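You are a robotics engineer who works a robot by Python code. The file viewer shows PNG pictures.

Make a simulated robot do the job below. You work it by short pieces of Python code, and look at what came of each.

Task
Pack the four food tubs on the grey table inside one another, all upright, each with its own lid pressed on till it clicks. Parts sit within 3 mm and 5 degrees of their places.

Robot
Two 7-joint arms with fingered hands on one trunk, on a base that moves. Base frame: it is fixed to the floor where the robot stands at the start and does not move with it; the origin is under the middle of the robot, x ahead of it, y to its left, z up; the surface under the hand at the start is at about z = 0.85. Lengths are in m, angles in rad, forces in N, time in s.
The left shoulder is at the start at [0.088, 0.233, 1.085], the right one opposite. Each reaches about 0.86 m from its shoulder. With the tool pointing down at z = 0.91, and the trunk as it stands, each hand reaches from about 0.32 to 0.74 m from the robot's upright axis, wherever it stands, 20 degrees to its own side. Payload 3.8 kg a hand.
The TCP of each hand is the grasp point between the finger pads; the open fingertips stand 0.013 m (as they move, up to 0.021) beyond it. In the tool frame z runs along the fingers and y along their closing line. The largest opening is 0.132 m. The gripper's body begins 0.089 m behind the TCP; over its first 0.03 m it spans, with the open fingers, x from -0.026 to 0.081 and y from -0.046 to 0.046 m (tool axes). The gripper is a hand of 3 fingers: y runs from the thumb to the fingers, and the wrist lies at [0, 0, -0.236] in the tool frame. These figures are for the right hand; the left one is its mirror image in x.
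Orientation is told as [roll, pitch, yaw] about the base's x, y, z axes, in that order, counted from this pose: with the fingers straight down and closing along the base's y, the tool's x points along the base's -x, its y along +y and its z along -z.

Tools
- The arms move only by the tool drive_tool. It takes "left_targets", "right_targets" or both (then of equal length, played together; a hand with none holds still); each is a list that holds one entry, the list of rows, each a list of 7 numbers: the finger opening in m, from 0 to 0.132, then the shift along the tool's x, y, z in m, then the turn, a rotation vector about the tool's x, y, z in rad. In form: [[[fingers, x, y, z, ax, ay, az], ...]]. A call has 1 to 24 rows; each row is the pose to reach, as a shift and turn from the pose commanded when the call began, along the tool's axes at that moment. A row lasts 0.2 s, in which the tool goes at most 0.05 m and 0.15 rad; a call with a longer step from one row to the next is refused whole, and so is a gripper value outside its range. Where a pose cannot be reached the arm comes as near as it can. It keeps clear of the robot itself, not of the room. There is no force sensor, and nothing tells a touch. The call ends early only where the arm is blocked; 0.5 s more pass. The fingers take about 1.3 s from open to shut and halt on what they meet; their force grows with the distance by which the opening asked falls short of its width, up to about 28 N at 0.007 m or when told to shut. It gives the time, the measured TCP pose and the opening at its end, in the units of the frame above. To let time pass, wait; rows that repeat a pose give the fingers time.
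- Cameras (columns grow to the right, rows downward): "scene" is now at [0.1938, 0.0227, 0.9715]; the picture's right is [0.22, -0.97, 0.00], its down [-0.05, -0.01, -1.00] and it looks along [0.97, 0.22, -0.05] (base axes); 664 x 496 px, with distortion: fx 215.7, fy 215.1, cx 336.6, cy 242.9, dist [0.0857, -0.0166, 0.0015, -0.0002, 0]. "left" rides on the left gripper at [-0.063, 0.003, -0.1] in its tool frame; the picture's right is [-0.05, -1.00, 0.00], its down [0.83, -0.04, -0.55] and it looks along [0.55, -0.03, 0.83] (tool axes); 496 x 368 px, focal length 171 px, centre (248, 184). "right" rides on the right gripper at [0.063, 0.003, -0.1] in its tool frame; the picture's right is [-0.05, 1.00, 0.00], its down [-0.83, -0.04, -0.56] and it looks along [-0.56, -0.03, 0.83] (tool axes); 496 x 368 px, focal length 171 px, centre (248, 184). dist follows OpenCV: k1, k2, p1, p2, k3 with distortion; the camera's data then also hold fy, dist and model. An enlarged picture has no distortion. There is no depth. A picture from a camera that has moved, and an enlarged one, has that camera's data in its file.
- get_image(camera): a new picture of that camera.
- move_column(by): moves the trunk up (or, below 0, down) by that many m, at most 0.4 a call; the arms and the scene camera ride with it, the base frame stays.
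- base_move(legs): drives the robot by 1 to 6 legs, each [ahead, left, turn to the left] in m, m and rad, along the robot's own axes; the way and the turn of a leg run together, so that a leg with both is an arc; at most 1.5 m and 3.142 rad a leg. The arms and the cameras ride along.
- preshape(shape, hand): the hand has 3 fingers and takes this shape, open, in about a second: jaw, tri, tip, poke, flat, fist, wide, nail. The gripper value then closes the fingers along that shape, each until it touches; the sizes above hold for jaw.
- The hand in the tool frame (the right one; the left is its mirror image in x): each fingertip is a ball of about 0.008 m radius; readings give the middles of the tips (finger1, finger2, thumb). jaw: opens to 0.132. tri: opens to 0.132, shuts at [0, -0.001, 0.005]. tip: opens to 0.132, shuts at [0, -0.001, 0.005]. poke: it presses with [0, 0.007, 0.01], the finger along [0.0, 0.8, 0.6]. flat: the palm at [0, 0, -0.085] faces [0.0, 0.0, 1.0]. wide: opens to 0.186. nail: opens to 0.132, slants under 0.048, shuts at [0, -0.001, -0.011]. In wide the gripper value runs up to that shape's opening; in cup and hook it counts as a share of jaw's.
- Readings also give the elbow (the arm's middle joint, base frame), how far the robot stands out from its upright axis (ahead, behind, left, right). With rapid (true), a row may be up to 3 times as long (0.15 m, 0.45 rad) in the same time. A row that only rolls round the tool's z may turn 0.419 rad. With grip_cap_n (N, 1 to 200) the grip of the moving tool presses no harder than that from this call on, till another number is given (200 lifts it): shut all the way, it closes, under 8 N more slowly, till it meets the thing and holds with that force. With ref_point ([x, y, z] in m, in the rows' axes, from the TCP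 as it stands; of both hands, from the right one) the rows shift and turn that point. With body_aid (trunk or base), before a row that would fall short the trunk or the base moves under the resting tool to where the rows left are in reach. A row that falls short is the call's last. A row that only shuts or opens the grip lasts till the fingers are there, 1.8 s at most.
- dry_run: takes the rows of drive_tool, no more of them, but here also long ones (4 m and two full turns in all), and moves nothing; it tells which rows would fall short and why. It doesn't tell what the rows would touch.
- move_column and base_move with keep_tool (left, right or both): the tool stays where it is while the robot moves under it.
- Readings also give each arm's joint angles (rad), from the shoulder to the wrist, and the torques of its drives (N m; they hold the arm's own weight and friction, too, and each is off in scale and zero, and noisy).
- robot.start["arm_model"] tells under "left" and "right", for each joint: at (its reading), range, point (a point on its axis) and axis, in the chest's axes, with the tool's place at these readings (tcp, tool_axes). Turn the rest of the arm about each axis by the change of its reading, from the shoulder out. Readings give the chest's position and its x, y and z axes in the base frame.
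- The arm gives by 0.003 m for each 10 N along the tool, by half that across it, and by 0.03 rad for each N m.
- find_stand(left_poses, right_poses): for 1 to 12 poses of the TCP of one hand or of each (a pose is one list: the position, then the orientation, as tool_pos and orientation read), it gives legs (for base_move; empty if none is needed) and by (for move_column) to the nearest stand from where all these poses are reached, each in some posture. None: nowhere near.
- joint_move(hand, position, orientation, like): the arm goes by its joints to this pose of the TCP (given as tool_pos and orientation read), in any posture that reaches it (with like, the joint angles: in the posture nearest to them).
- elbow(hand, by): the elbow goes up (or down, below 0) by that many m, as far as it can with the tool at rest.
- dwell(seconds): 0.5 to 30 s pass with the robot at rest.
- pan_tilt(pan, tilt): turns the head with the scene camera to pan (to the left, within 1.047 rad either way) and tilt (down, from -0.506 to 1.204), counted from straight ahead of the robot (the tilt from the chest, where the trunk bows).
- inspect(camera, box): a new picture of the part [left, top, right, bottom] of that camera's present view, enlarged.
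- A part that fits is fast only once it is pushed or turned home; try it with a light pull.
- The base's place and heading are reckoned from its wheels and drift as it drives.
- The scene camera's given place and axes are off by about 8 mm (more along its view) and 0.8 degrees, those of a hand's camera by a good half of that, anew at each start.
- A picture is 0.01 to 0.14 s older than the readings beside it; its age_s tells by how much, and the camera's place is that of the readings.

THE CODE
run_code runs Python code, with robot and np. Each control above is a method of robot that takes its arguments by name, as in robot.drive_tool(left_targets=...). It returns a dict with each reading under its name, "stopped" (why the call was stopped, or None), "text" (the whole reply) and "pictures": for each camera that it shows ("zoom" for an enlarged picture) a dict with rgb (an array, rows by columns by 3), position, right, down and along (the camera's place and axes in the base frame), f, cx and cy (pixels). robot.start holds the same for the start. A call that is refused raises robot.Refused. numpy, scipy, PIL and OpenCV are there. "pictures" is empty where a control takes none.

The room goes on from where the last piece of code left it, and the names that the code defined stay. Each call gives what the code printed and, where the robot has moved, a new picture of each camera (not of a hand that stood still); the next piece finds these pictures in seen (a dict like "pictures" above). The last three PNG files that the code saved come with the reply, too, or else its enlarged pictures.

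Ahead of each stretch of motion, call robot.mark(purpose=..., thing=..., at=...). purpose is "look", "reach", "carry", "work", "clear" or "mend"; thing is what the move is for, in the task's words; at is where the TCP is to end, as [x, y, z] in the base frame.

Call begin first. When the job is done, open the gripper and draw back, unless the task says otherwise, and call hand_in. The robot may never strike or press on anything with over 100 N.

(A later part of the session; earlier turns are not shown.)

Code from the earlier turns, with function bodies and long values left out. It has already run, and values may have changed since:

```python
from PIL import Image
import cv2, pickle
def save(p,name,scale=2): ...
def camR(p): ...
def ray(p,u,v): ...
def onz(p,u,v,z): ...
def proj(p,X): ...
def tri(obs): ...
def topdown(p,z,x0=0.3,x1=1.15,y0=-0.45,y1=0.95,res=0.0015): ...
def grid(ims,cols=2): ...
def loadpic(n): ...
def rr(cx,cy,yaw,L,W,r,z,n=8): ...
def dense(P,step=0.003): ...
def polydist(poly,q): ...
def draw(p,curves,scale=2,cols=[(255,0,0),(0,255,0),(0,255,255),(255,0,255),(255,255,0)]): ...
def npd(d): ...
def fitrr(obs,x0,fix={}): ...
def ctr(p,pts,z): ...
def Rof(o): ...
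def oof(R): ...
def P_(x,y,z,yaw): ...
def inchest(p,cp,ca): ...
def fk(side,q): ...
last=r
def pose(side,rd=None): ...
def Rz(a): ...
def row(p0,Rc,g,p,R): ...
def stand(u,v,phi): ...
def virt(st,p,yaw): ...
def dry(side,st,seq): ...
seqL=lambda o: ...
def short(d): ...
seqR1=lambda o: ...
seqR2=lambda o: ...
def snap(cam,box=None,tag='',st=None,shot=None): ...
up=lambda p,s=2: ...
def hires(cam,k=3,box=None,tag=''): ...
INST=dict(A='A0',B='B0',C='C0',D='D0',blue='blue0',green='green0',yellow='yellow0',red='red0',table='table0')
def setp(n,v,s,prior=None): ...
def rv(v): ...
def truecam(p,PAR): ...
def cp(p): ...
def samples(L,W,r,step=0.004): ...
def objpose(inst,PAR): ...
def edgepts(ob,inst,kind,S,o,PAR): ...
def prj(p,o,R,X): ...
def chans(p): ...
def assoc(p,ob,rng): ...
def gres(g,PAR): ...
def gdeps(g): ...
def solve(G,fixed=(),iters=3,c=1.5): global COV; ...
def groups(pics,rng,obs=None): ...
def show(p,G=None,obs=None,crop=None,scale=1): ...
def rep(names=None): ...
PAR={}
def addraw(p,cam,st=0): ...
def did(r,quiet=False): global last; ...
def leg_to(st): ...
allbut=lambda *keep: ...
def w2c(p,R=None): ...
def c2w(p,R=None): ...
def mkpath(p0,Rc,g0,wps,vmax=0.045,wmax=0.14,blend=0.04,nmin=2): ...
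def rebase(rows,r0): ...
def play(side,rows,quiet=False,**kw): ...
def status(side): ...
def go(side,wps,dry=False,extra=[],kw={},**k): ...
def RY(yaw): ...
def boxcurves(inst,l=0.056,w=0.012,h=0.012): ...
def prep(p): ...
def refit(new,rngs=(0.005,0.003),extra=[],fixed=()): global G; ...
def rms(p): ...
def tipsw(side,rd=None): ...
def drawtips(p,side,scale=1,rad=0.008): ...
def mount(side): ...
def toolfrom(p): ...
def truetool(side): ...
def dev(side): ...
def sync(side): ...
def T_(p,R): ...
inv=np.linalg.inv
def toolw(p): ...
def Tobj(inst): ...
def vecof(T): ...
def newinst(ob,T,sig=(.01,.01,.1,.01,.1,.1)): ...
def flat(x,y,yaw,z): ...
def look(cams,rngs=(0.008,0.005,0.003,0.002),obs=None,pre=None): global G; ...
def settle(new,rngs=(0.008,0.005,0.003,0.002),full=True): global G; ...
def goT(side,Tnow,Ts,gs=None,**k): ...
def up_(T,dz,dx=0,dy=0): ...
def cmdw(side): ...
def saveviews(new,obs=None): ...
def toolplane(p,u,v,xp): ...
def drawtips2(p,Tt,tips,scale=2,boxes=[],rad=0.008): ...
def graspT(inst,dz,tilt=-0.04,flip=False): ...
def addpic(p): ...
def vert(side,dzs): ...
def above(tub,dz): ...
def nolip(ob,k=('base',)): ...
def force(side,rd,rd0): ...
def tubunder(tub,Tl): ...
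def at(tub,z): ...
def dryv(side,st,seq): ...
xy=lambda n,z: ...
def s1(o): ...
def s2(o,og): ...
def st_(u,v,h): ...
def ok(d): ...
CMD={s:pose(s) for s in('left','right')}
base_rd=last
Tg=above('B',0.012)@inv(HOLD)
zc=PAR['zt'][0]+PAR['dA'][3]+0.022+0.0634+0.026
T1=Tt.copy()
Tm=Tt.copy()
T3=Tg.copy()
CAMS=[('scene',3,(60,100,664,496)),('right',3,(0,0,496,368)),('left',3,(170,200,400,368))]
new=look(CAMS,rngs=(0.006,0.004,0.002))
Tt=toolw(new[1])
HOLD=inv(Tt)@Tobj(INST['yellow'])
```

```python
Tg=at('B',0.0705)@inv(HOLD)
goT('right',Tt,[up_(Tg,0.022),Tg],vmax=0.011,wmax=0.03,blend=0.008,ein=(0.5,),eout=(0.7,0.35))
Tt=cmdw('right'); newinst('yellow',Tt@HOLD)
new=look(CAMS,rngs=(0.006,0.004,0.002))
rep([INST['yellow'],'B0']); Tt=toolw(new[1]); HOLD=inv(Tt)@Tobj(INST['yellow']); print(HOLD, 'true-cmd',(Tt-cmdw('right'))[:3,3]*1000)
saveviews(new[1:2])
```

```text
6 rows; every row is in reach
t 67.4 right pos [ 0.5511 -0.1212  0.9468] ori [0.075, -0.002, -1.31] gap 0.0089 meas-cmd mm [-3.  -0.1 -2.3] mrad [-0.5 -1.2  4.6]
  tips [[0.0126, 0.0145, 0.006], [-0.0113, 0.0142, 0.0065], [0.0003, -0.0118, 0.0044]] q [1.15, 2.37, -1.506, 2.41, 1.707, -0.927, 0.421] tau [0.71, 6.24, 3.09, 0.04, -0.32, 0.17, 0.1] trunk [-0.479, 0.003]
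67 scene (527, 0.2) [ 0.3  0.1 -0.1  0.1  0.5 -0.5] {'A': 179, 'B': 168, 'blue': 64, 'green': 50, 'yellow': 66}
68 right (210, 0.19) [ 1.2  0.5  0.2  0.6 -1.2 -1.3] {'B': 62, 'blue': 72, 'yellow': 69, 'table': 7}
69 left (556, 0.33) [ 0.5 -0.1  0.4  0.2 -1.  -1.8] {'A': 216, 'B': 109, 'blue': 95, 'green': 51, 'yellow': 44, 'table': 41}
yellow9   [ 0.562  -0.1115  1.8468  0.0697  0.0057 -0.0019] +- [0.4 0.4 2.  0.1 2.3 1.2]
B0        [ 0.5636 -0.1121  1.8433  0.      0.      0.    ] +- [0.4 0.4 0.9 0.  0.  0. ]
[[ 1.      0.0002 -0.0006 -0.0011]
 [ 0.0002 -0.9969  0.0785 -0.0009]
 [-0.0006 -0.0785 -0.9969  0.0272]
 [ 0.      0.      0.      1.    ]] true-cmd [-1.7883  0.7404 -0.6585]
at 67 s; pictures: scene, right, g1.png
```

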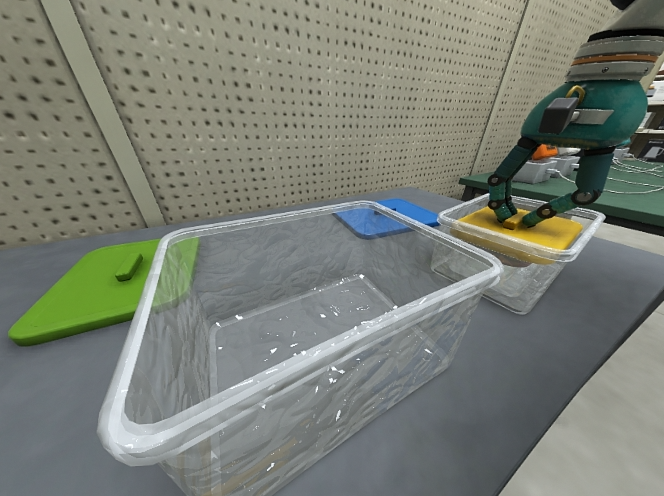

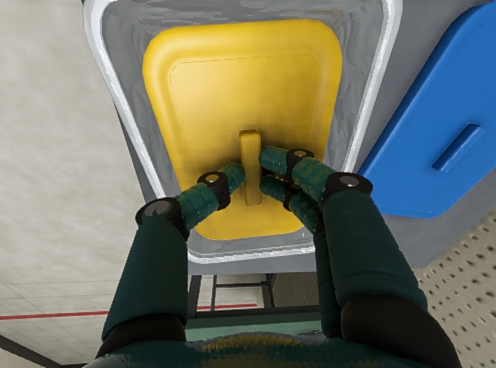

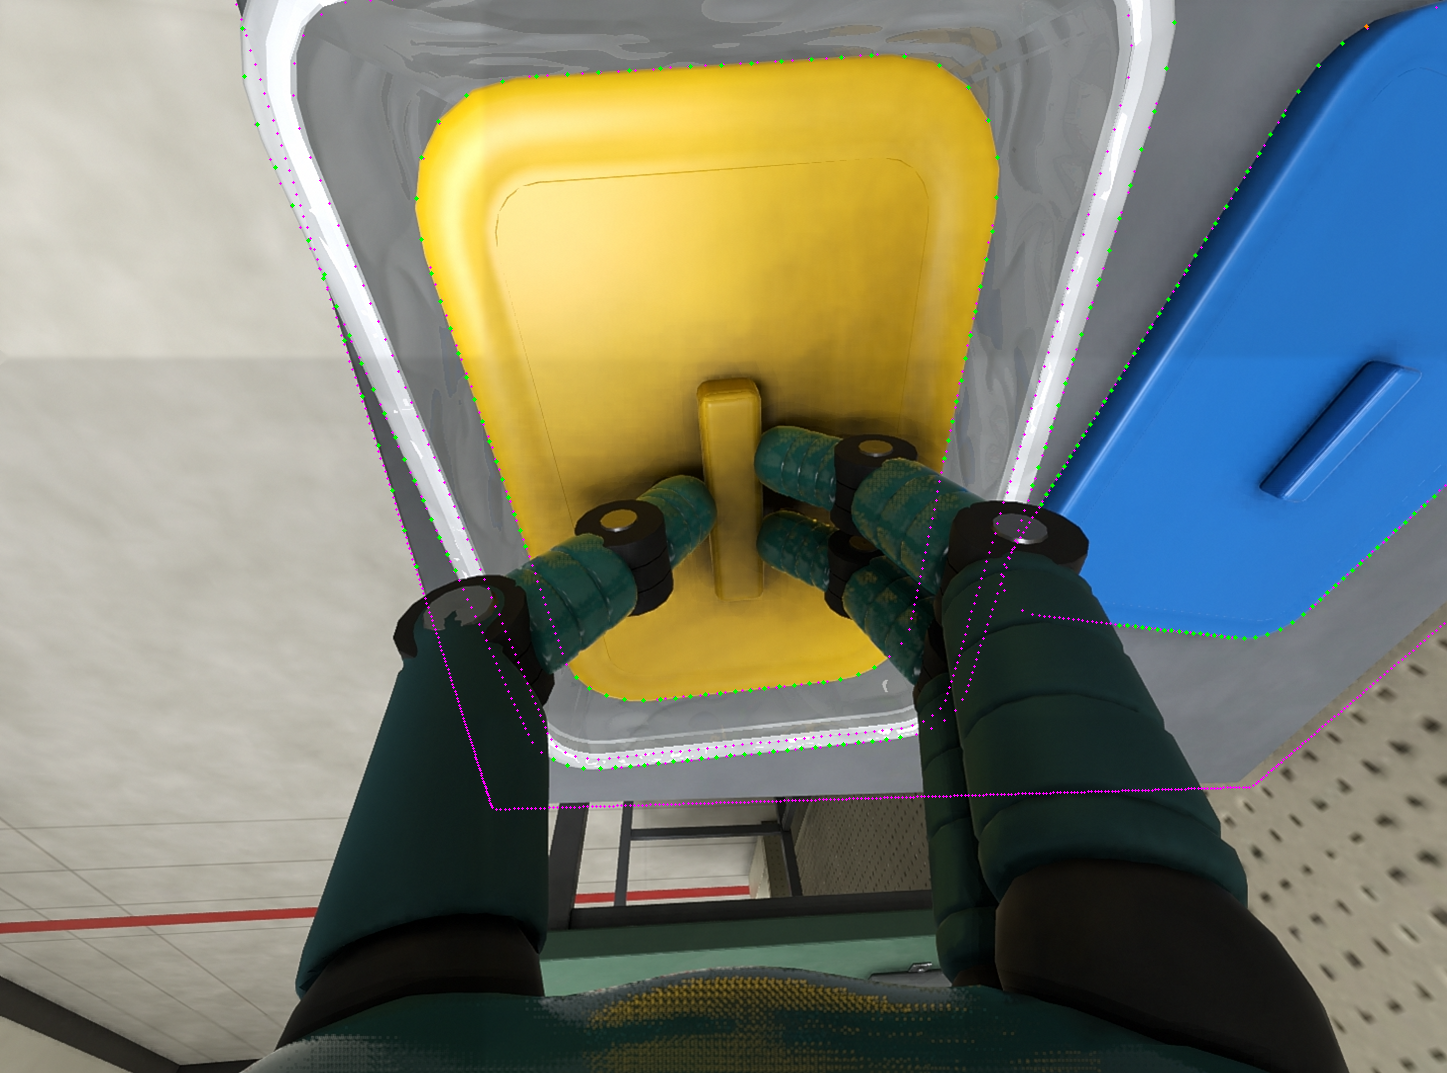

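```python
CMD['right']=w2c(Tt[:3,3],Tt[:3,:3]); p0,Rc=CMD['right']
play('right',[row(p0,Rc,0,*w2c(Tt[:3,3]+d,Tt[:3,:3])) for d in([0.0014,-0.0008,0.0],[0.0014,-0.0008,-0.001],[0.0014,-0.0008,-0.0025])])
newinst('yellow',cmdw('right')@HOLD)
new=look(CAMS,rngs=(0.004,0.002))
rep([INST['yellow'],'B0']); Tt=toolw(new[1]); print(inv(Tt)@Tobj(INST['yellow']), 'true-cmd',(Tt-cmdw('right'))[:3,3]*1000)
saveviews(new[:1])
```

```text
t 68.2 right pos [ 0.5551 -0.1222  0.9453] ori [0.075, -0.002, -1.31] gap 0.0089 meas-cmd mm [ 1.4 -1.1 -0.6] mrad [-2.6 -2.9  0.8]
  tips [[0.0126, 0.0145, 0.006], [-0.0113, 0.0142, 0.0065], [0.0003, -0.0118, 0.0044]] q [1.147, 2.36, -1.51, 2.402, 1.702, -0.922, 0.421] tau [1.66, 6.77, 3.81, -0.16, -0.26, 0.12, 0.13] trunk [-0.479, 0.003]
70 scene (522, 0.2) [ 0.2  0.1 -0.1 -0.   0.5 -0.4] {'A': 179, 'B': 166, 'blue': 61, 'green': 50, 'yellow': 66}
71 right (207, 0.18) [ 0.1  0.   1.   0.4 -1.7 -0.9] {'B': 60, 'blue': 73, 'yellow': 69, 'table': 5}
72 left (559, 0.33) [ 0.5 -0.1  0.3  0.3 -1.  -1.7] {'A': 217, 'B': 111, 'blue': 96, 'green': 51, 'yellow': 42, 'table': 42}
yellow10  [ 0.5642 -0.1127  1.847   0.0676  0.002   0.0027] +- [0.4 0.4 1.9 0.1 2.4 1.2]
B0        [ 0.5636 -0.1121  1.8434  0.      0.      0.    ] +- [0.4 0.4 0.9 0.  0.  0. ]
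[[ 1.      0.0003  0.0037 -0.0012]
 [ 0.0001 -0.9972  0.0749 -0.0008]
 [ 0.0037 -0.0749 -0.9972  0.0272]
 [ 0.      0.      0.      1.    ]] true-cmd [ 0.7984 -0.2746  0.3962]
at 68 s; pictures: scene, g1.png
```

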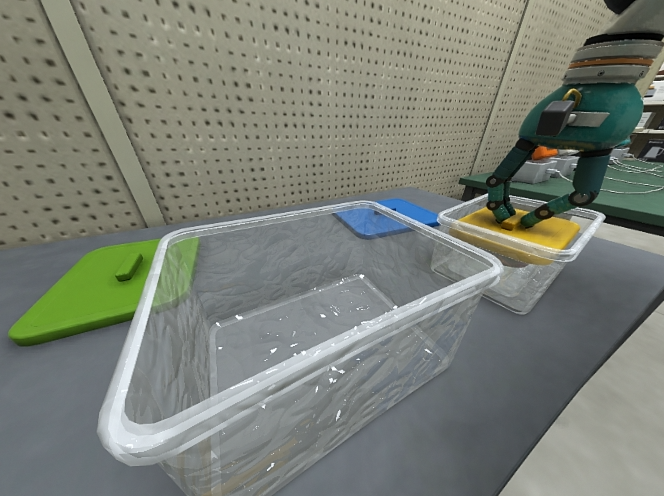

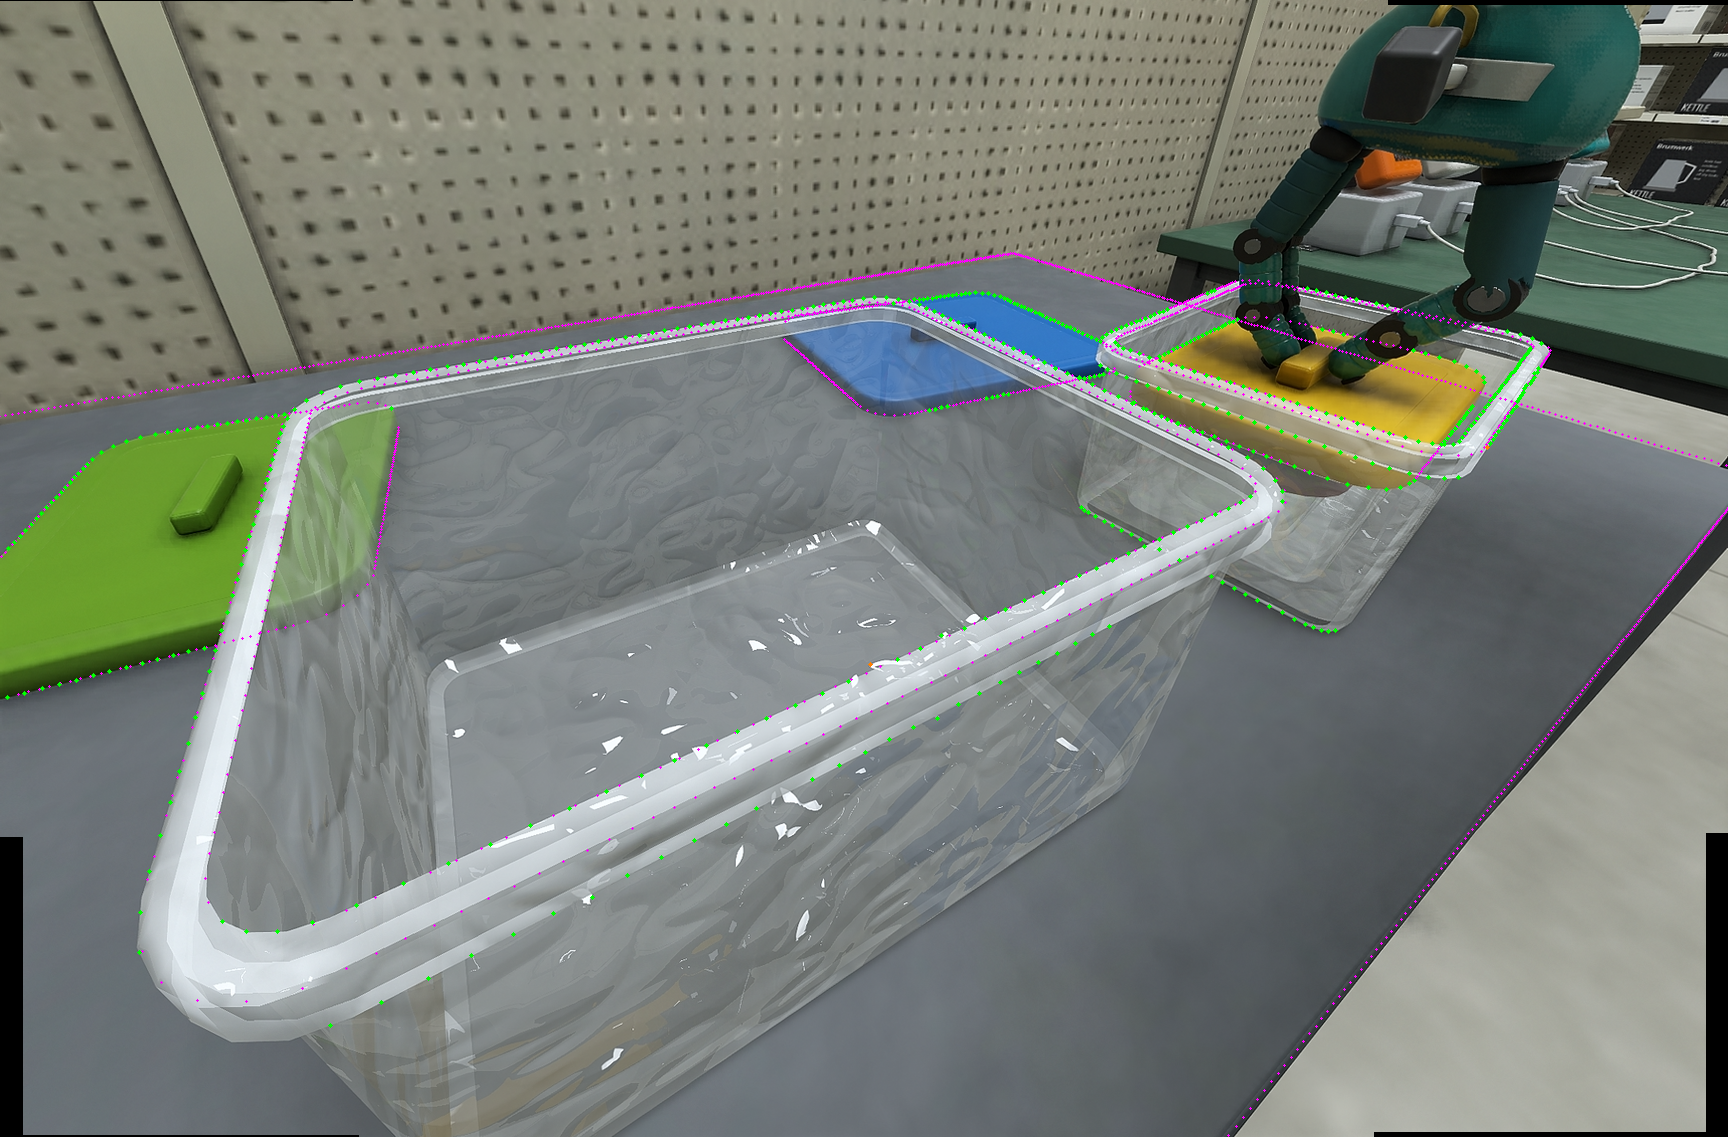

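```python
robot.mark(purpose="clear",thing="third tub in the second tub",at=list(map(float,w2c(Tt[:3,3]+[0,0,0.085]))))
play('right',[[0.025,0,0,0,0,0,0]])
Tg=graspT('green0',0.0148)
robot.mark(purpose="reach",thing="green lid of the second tub",at=list(map(float,w2c(Tg[:3,3]))))
T1=up_(Tt,0.09); T2=T_([0.69,0.17,1.04],RY(-0.6)@rv([-0.04,0,0])); T3=up_(Tg,0.10)
goT('right',Tt,[T1,T2,T3,up_(Tg,0.018)],vmax=0.044,blend=0.04,ein=(0.3,0.7),eout=(0.7,0.4,0.2))
newinst('yellow',at('B',0.0676),(.005,.005,.05,.003,1e-6,1e-6))
new=look([('scene',3,(0,150,664,496)),('right',3,(0,0,496,368)),('left',3,(170,130,400,368))],rngs=(0.005,0.003,0.002))
rep([INST['yellow'],'B0','green0']); Tt=toolw(new[1]); print(inv(Tt)@graspT('green0',0.0148),'true-cmd',(Tt-cmdw('right'))[:3,3]*1000)
saveviews(new[:2])
```

```text
t 69.7 right pos [ 0.5549 -0.1219  0.9457] ori [0.073, -0.002, -1.31] gap 0.0289 meas-cmd mm [ 1.2 -0.8 -0.2] mrad [-3.1 -1.   0.8]
  tips [[0.0117, 0.0205, 0.0055], [-0.0119, 0.0212, 0.0048], [0.0, -0.0242, 0.0043]] q [1.147, 2.361, -1.51, 2.402, 1.703, -0.923, 0.421] tau [0.77, 6.51, 2.59, 0.44, 0.1, -0.17, 0.01] trunk [-0.479, 0.003]
20 rows; every row is in reach
t 74.2 right pos [0.7527 0.4033 0.8949] ori [0.04, -0.007, 0.011] gap 0.0269 meas-cmd mm [-1.6 -1.9 -1.1] mrad [ 0.1 -7.  -2. ]
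  tips [[0.0117, 0.0205, 0.0055], [-0.0119, 0.0212, 0.0048], [-0.0005, -0.022, 0.0038]] q [1.536, 0.454, -1.251, 0.916, 1.489, -1.456, -0.424] tau [27.49, 4.77, 3.81, 1.19, -0.13, 0.08, 0.06] trunk [-0.479, 0.003]
73 scene (540, 0.24) [ 0.1  0.1  0.  -0.1  0.5 -0.4] {'A': 179, 'B': 167, 'blue': 63, 'green': 56, 'yellow': 75}
74 right (73, 0.12) [ 0.4 -0.7 -0.2  0.3  0.1  0.2] {'green': 73}
75 left (566, 0.33) [ 0.2 -0.  -0.1  0.7 -0.7 -1.6] {'A': 216, 'B': 113, 'blue': 91, 'green': 55, 'yellow': 51, 'table': 40}
yellow11  [ 0.5634 -0.1115  1.8468  0.0675  0.      0.    ] +- [0.4 0.7 3.  0.2 0.  0. ]
B0        [ 0.5637 -0.1121  1.8436  0.      0.      0.    ] +- [0.4 0.4 0.9 0.  0.  0. ]
green0    [0.7541 0.4179 0.0293 0.     0.     0.    ] +- [0.4 0.4 0.7 0.  0.  0. ]
[[ 1.      0.0007  0.0025 -0.0007]
 [-0.0007  1.     -0.0011  0.0001]
 [-0.0025  0.0011  1.      0.0171]
 [ 0.      0.      0.      1.    ]] true-cmd [-0.6611 -0.8204 -0.8904]
at 74 s; pictures: scene, right, g1.png, g2.png
```

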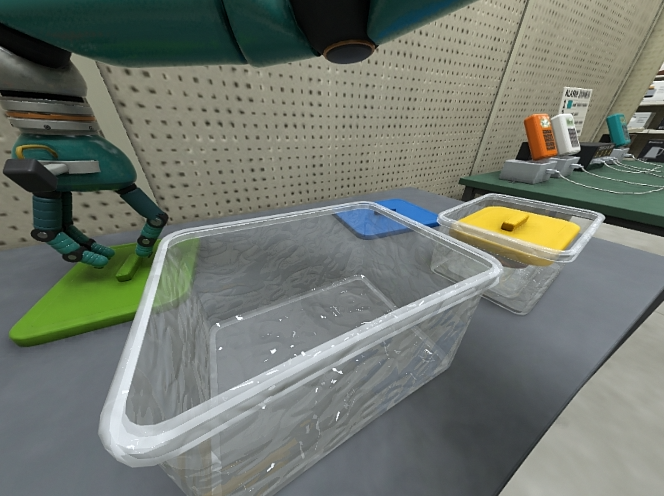

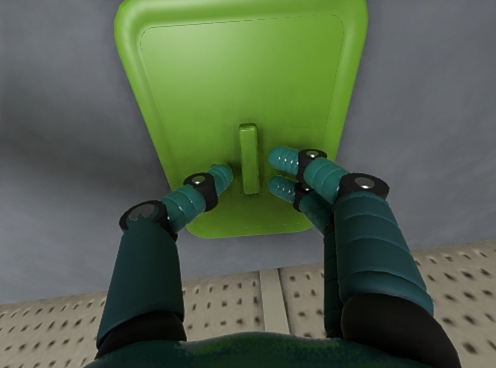

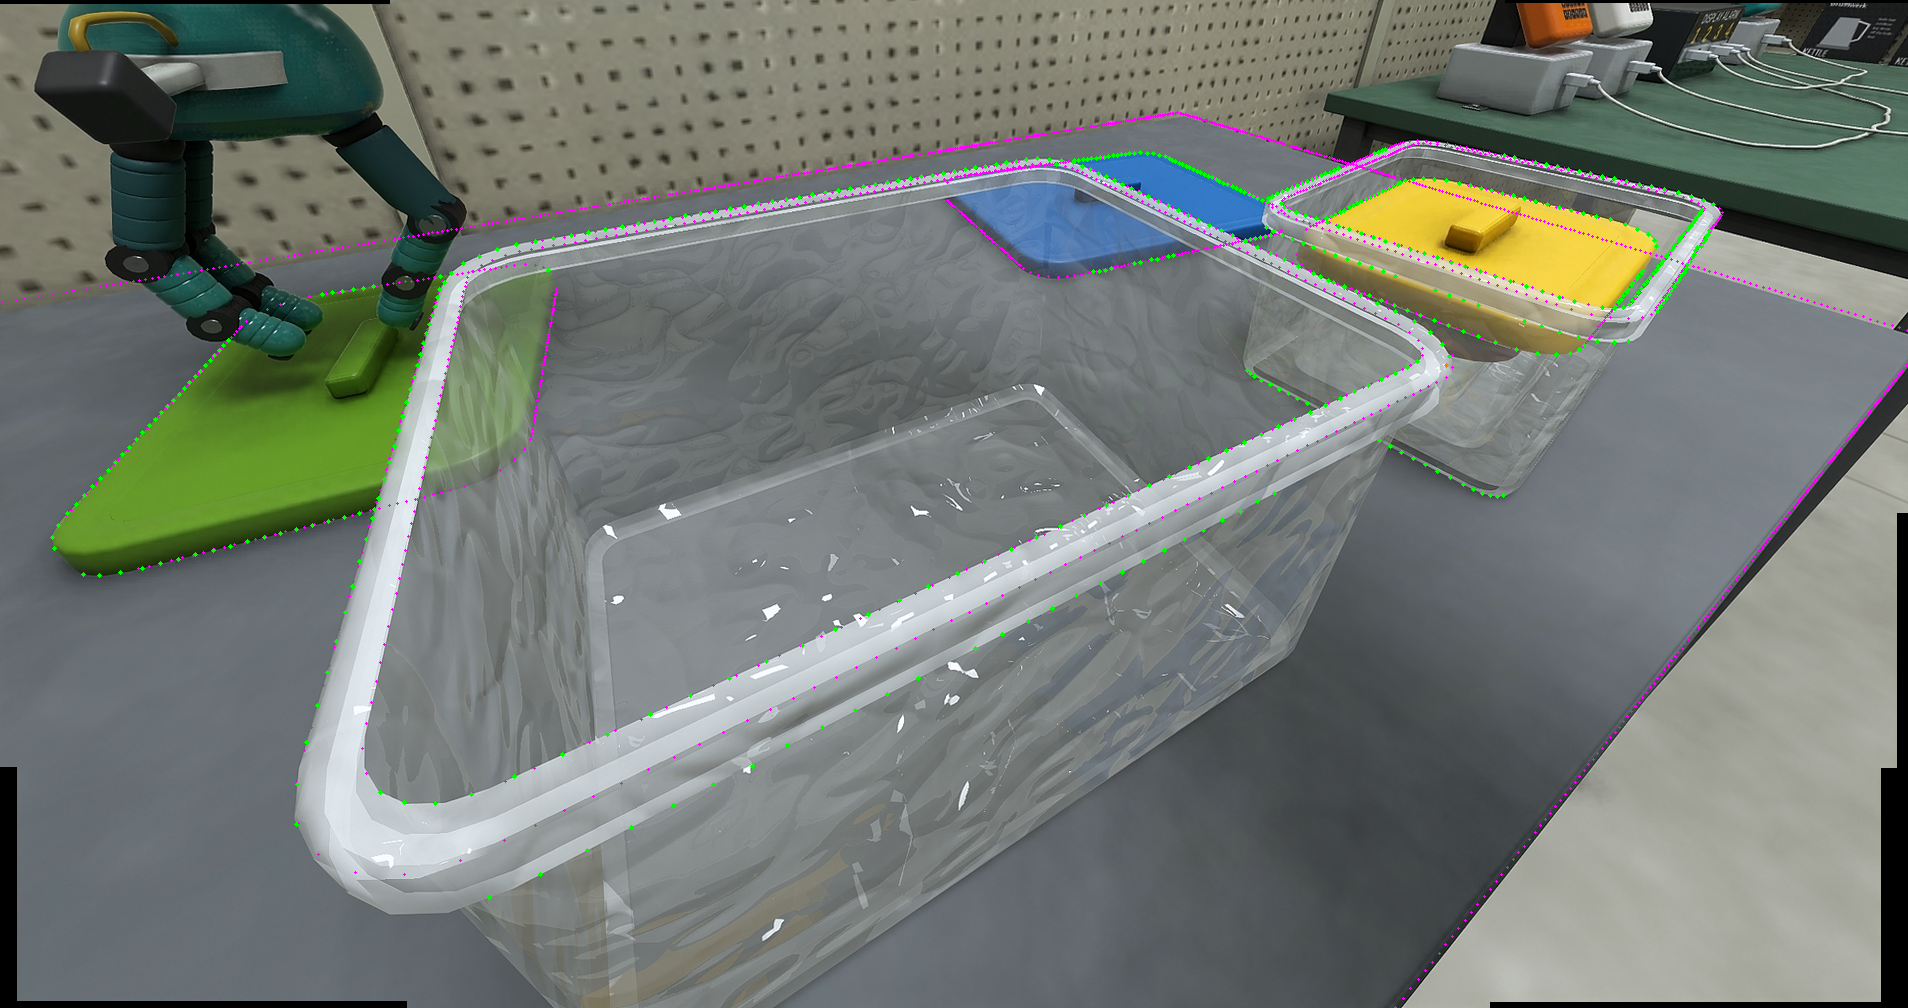

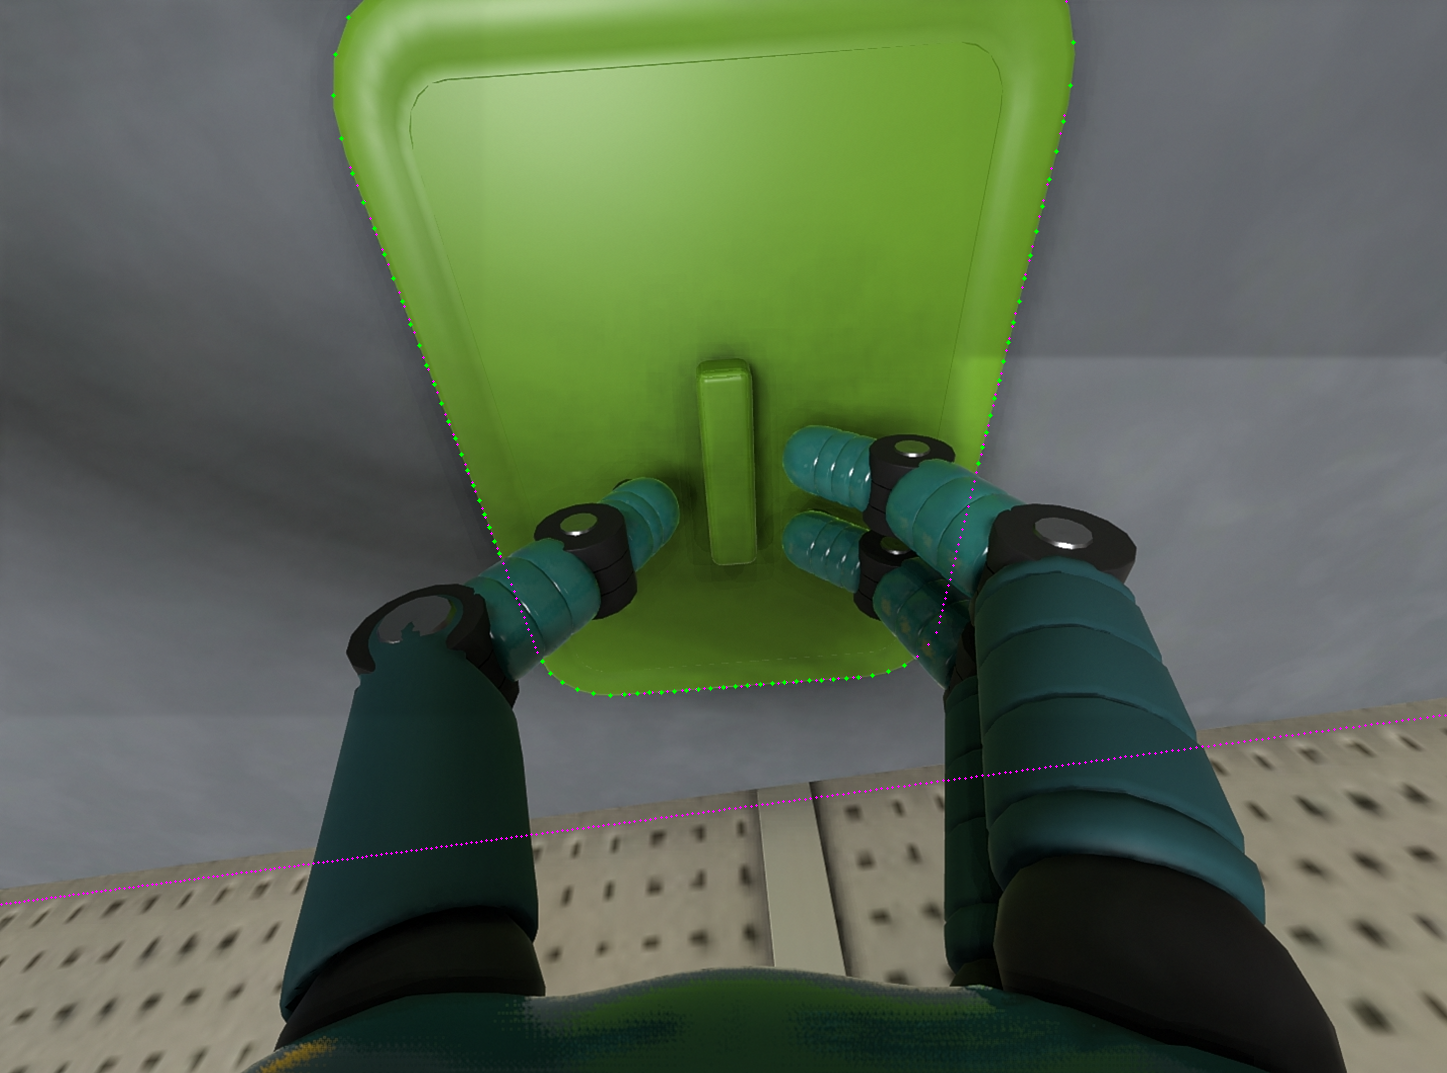

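```python
Tg=graspT('green0',0.0147,tilt=-0.05)@T_([0.0003,0,0],np.eye(3))
goT('right',Tt,[Tg],vmax=0.008)
play('right',[[0,0,0,0,0,0,0]],grip_cap_n=10)
newinst('green',Tobj('green0'),(.005,.005,.05,.0005,.01,.01))
new=look([('scene',3,(0,150,400,400)),('right',3,(0,0,496,368)),('left',3,(170,130,400,368))],rngs=(0.004,0.002))
Tt=toolw(new[1]); HOLD=inv(Tt)@Tobj(INST['green']); print(HOLD,'true-cmd',(Tt-cmdw('right'))[:3,3]*1000)
a=snap('scene',[80,230,180,305]); b=snap('right',[165,110,335,236]); Image.fromarray(grid([a['rgb'],cv2.resize(b['rgb'],(664,493))])).save('g1.png')
```

```text
4 rows; every row is in reach
t 75.3 right pos [0.7553 0.4051 0.878 ] ori [0.045, 0.001, 0.012] gap 0.027 meas-cmd mm [ 1.2 -0.1  0.1] mrad [-5.   0.9 -1. ]
  tips [[0.0117, 0.0205, 0.0055], [-0.0119, 0.0212, 0.0048], [-0.0005, -0.022, 0.0038]] q [1.513, 0.431, -1.251, 0.878, 1.48, -1.433, -0.449] tau [25.51, 4.43, 3.82, 1.2, 0.07, -0.1, 0.04] trunk [-0.479, 0.003]
t 76.6 right pos [0.755  0.4052 0.8775] ori [0.043, 0.001, 0.013] gap 0.0126 meas-cmd mm [ 0.9 -0.  -0.4] mrad [-7.   0.9 -0. ]
  tips [[0.0122, 0.0139, 0.0035], [-0.0121, 0.0131, 0.005], [0.0008, -0.0145, 0.0029]] q [1.513, 0.431, -1.251, 0.88, 1.48, -1.433, -0.447] tau [25.77, 5.8, 3.69, 1.72, -0.19, 0.05, 0.02] trunk [-0.479, 0.003]
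76 scene (195, 0.22) [0.2 0.2 0.1 0.3 0.3 0.2] {'A': 108, 'blue': 31, 'green': 56}
77 right (70, 0.12) [ 0.8 -0.7  0.8  0.1  0.6  0.3] {'green': 70}
78 left (568, 0.3) [ 0.2  0.  -0.3  0.9 -0.4 -1.4] {'A': 214, 'B': 114, 'blue': 94, 'green': 55, 'yellow': 51, 'table': 40}
[[-1.      0.0014  0.0038 -0.0001]
 [ 0.0016  0.9991  0.0414 -0.0007]
 [-0.0038  0.0414 -0.9991  0.0262]
 [ 0.      0.      0.      1.    ]] true-cmd [0.4468 0.259  0.043 ]
at 77 s; pictures: scene, right, g1.png
```

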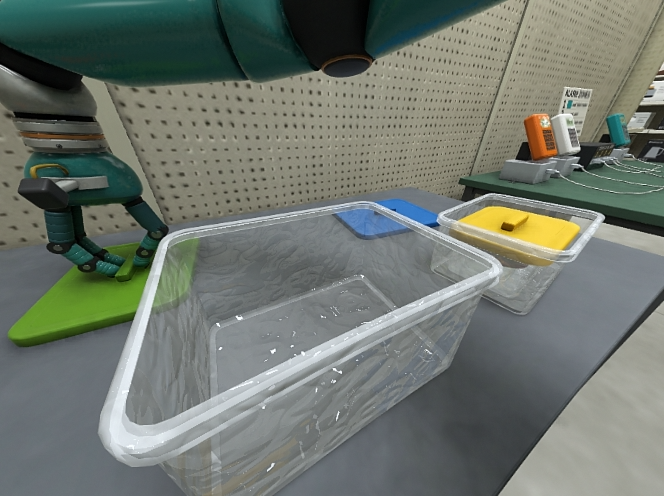

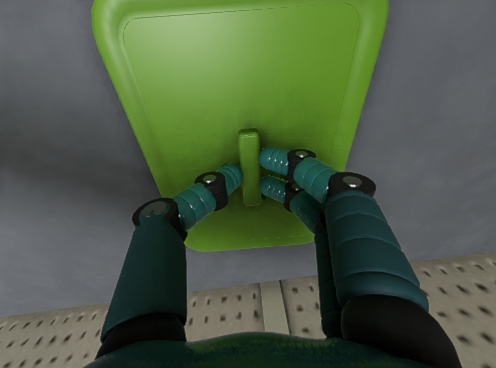

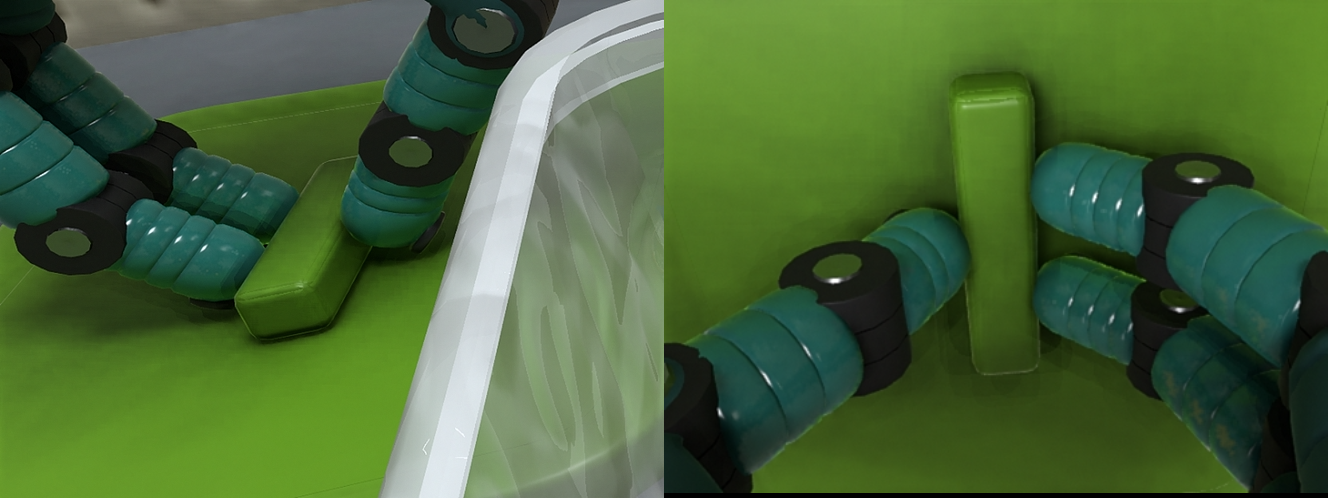

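```python
def aboveF(tub,dz): return above(tub,dz)@T_([0,0,0],Rz(np.pi))
def atF(tub,z): return at(tub,z)@T_([0,0,0],Rz(np.pi))
Tg=aboveF('B',0.010)@inv(HOLD)
robot.mark(purpose="carry",thing="green lid onto the second tub",at=list(map(float,w2c(Tg[:3,3]-[0,0,0.018]))))
CMD['right']=w2c(Tt[:3,3],Tt[:3,:3])
play('right',vert('right',[0.001,0.003,0.008,0.016]))
if 0.008<last['right_finger_gap']<0.0125:
    T0=cmdw('right'); T1=up_(T0,0.13); T2=T_([0.69,0.17,1.035],RY(-0.6)@rv([-0.045,0,0])); T3=up_(Tg,0.045)
    goT('right',T0,[T1,T2,T3,Tg],vmax=0.04,wmax=0.12,blend=0.035,ein=(0.3,0.65),eout=(0.7,0.4,0.2))
    Tt=cmdw('right'); newinst('green',Tt@HOLD); INST['yellow']=None
    CAMS=[('scene',3,(200,100,664,420)),('right',3,(0,0,496,368)),('left',3,(170,200,400,368))]
    new=look(CAMS,rngs=(0.006,0.004,0.002))
    rep([INST['green'],'B0']); Tt=toolw(new[1]); HOLD=inv(Tt)@Tobj(INST['green']); print(HOLD, 'true-cmd',(Tt-cmdw('right'))[:3,3]*1000)
    saveviews(new[:2])
```

```text
t 77.8 right pos [0.7549 0.4051 0.8937] ori [0.046, 0.001, 0.012] gap 0.0121 meas-cmd mm [ 0.3 -0.4 -0.2] mrad [ 2.9 -2.7 -0.7]
  tips [[0.0118, 0.0129, 0.0052], [-0.0121, 0.0131, 0.005], [-0.0002, -0.0133, 0.004]] q [1.531, 0.445, -1.237, 0.897, 1.487, -1.459, -0.438] tau [27.74, 5.95, 3.4, 1.68, -0.08, -0.06, 0.13] trunk [-0.479, 0.003]
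21 rows; every row is in reach
t 82.3 right pos [ 0.5538 -0.1226  0.9816] ori [0.043, 0.012, -1.312] gap 0.0121 meas-cmd mm [-1.2 -0.9 -2.8] mrad [8.3 0.5 3.8]
  tips [[0.0118, 0.0129, 0.0052], [-0.0121, 0.0131, 0.005], [-0.0002, -0.0133, 0.004]] q [1.157, 2.409, -1.395, 2.374, 1.859, -1.04, 0.34] tau [0.68, 5.77, 3.61, -0.53, -0.26, -0.01, 0.14] trunk [-0.479, 0.003]
79 scene (348, 0.16) [ 0.5  0.2  0.3  0.1 -0.1 -0.4] {'A': 134, 'B': 68, 'blue': 54, 'green': 92}
80 right (157, 0.22) [ 0.8 -0.2  0.6  0.5  0.2 -0.5] {'blue': 87, 'green': 70}
81 left (542, 0.36) [ 0.6  0.1  0.1  0.9 -0.4 -0.9] {'A': 218, 'B': 77, 'blue': 96, 'green': 110, 'table': 41}
green2    [ 0.563  -0.112  -1.301   0.1027 -0.0127  0.0126] +- [0.4 0.4 1.5 0.1 1.4 1. ]
B0        [ 0.5637 -0.1121  1.8436  0.      0.      0.    ] +- [0.4 0.4 0.8 0.  0.  0. ]
[[-1.     -0.0058 -0.0002  0.0002]
 [-0.0058  0.9984  0.0558 -0.001 ]
 [-0.0001  0.0558 -0.9984  0.026 ]
 [ 0.      0.      0.      1.    ]] true-cmd [-0.2345 -0.2979 -4.1385]
at 82 s; pictures: scene, right, g1.png, g2.png
```

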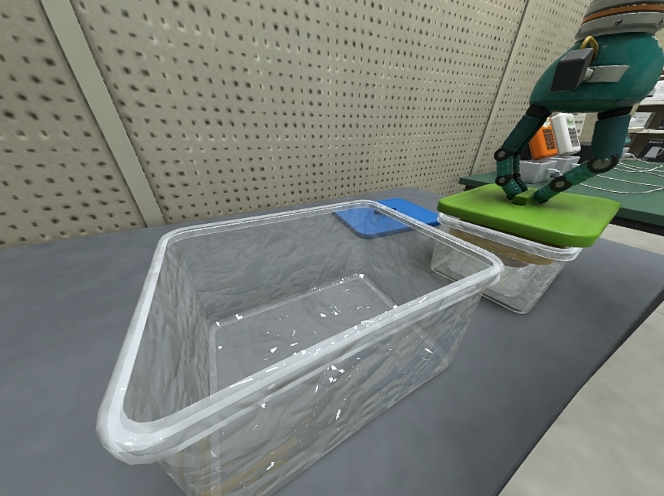

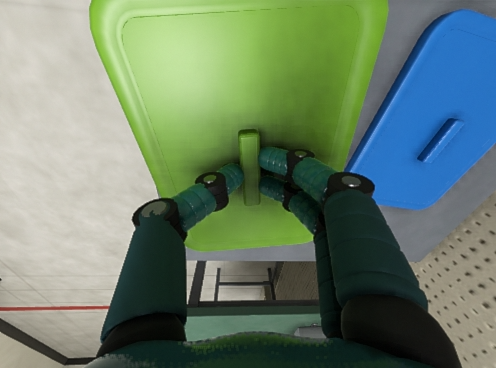

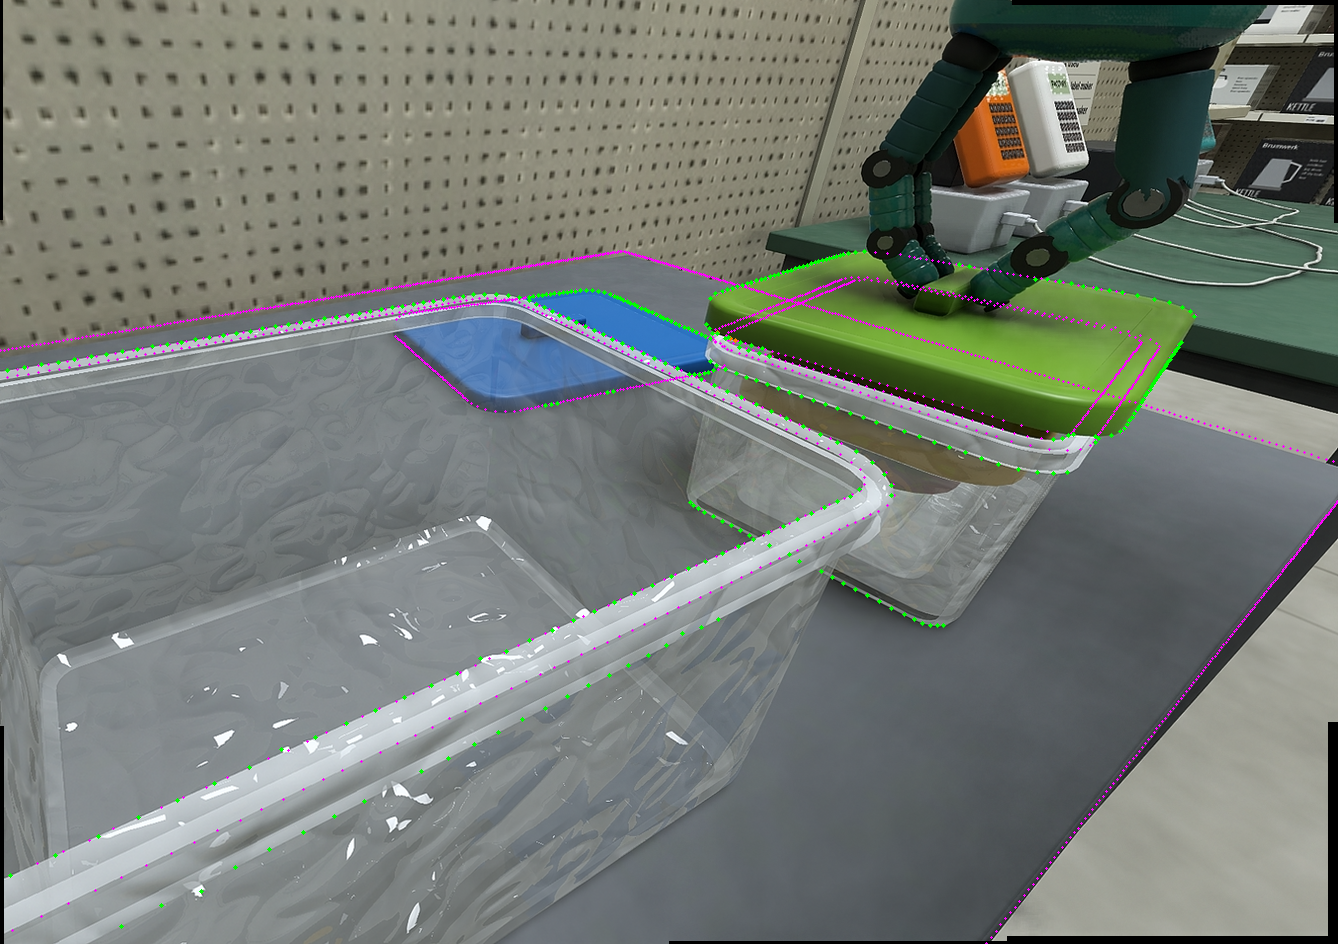

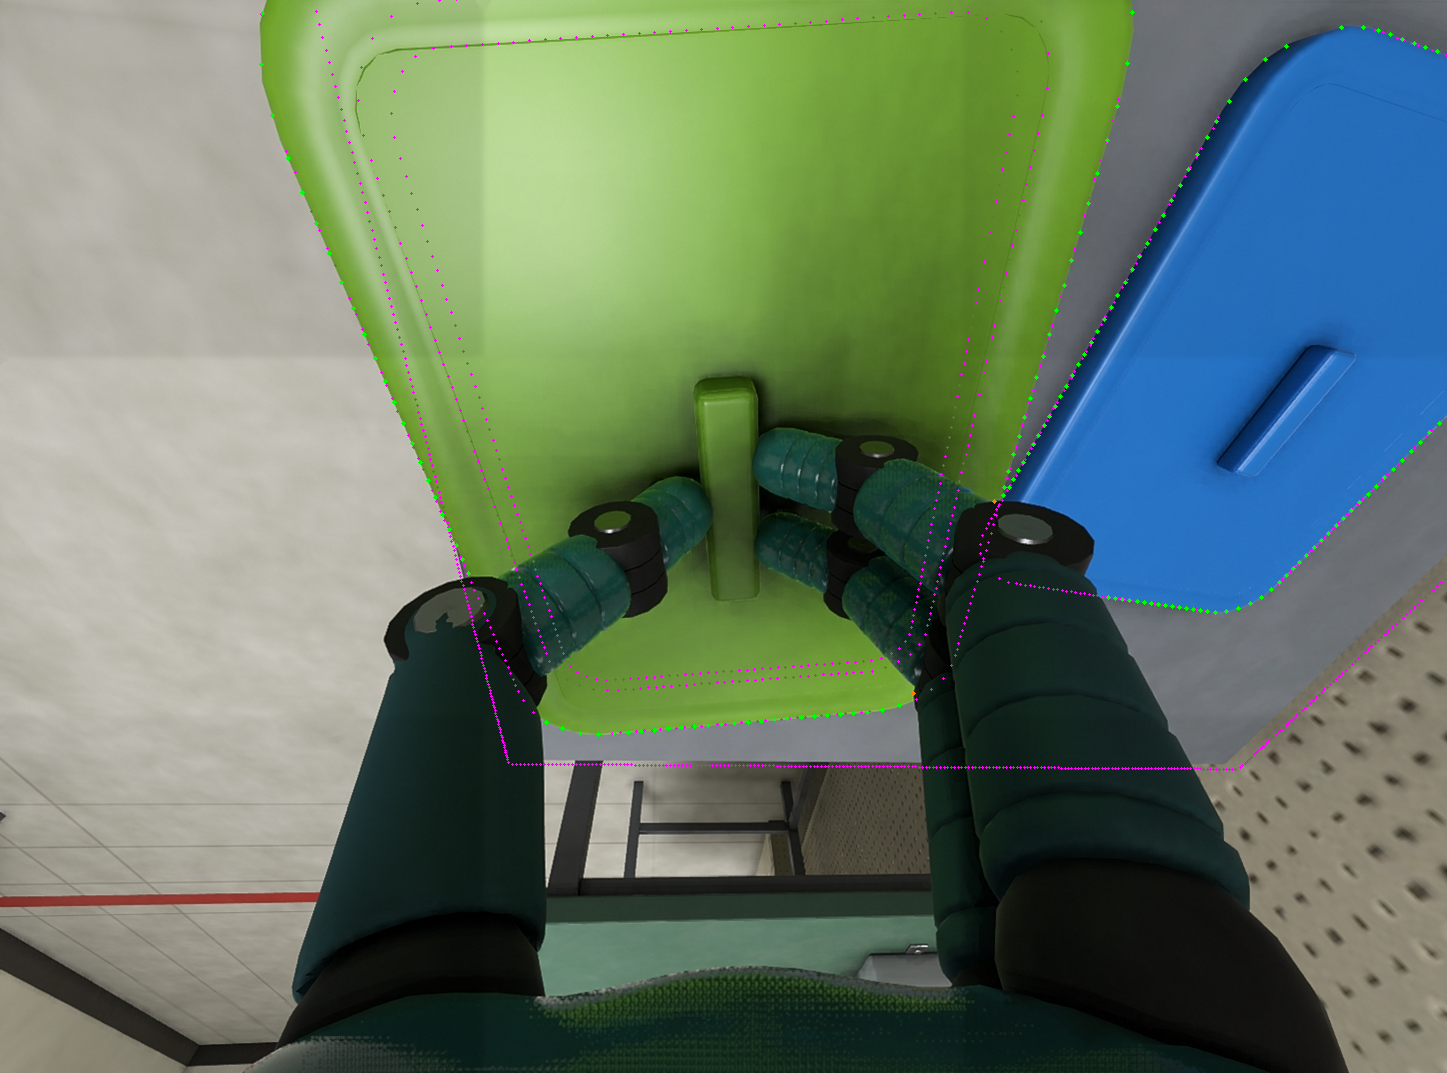

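```python
Tg=aboveF('B',-0.0045)@inv(HOLD)
CMD['right']=w2c(Tt[:3,3],Tt[:3,:3]); p0,Rc=CMD['right']; base_rd=last
play('right',[row(p0,Rc,0,*w2c(up_(Tg,dz)[:3,3],Tg[:3,:3])) for dz in(0.009,0.0065,0.003,0.0)])
newinst('green',cmdw('right')@HOLD)
new=look(CAMS,rngs=(0.006,0.004,0.002),pre=nolip('B',('base','lip')))
rep([INST['green'],'B0','dB']); Tt=toolw(new[1]); HOLD=inv(Tt)@Tobj(INST['green']); print(HOLD, 'true-cmd',(Tt-cmdw('right'))[:3,3]*1000); print(force('right',last,base_rd))
a=snap('scene',[420,165,640,330]); Image.fromarray(up(a)).save('g1.png')
```

```text
t 83.4 right pos [ 0.5567 -0.1229  0.9691] ori [0.062, -0.002, -1.313] gap 0.0121 meas-cmd mm [ 1.6 -1.  -0.6] mrad [-0.1 -6.4 -4.5]
  tips [[0.0118, 0.0129, 0.0052], [-0.0121, 0.0131, 0.005], [-0.0002, -0.0133, 0.004]] q [1.162, 2.393, -1.436, 2.388, 1.794, -1.004, 0.377] tau [0.68, 6.78, 3.48, -0.19, -0.1, 0.06, -0.04] trunk [-0.479, 0.003]
82 scene (348, 0.27) [ 0.3  0.1  0.1  0.  -0.  -0.1] {'A': 134, 'B': 49, 'blue': 55, 'green': 110}
83 right (159, 0.18) [ 0.6  0.   0.5  0.2  0.  -0.1] {'blue': 84, 'green': 69, 'table': 6}
84 left (488, 0.32) [ 0.6  0.2 -0.1  1.3 -0.2 -0.5] {'A': 216, 'B': 35, 'blue': 96, 'green': 101, 'table': 40}
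green3    [ 0.5651 -0.1129 -1.302   0.0919  0.0034  0.0014] +- [0.4 0.4 1.5 0.1 1.5 0.9]
B0        [ 0.5637 -0.1121  1.8435  0.      0.      0.    ] +- [0.3 0.4 0.8 0.  0.  0. ]
dB        [0.193  0.143  0.0213 0.0966] +- [0.2 0.1 0.2 0.1]
[[-1.     -0.0052 -0.0018 -0.    ]
 [-0.0053  0.9984  0.0566 -0.0011]
 [ 0.0015  0.0566 -0.9984  0.0261]
 [ 0.      0.      0.      1.    ]] true-cmd [ 1.3082 -0.5541 -0.1054]
(array([ 2.1278,  0.4556, -3.1545]), np.float64(-0.9557285547566087))
at 83 s; pictures: scene, right, g1.png
```

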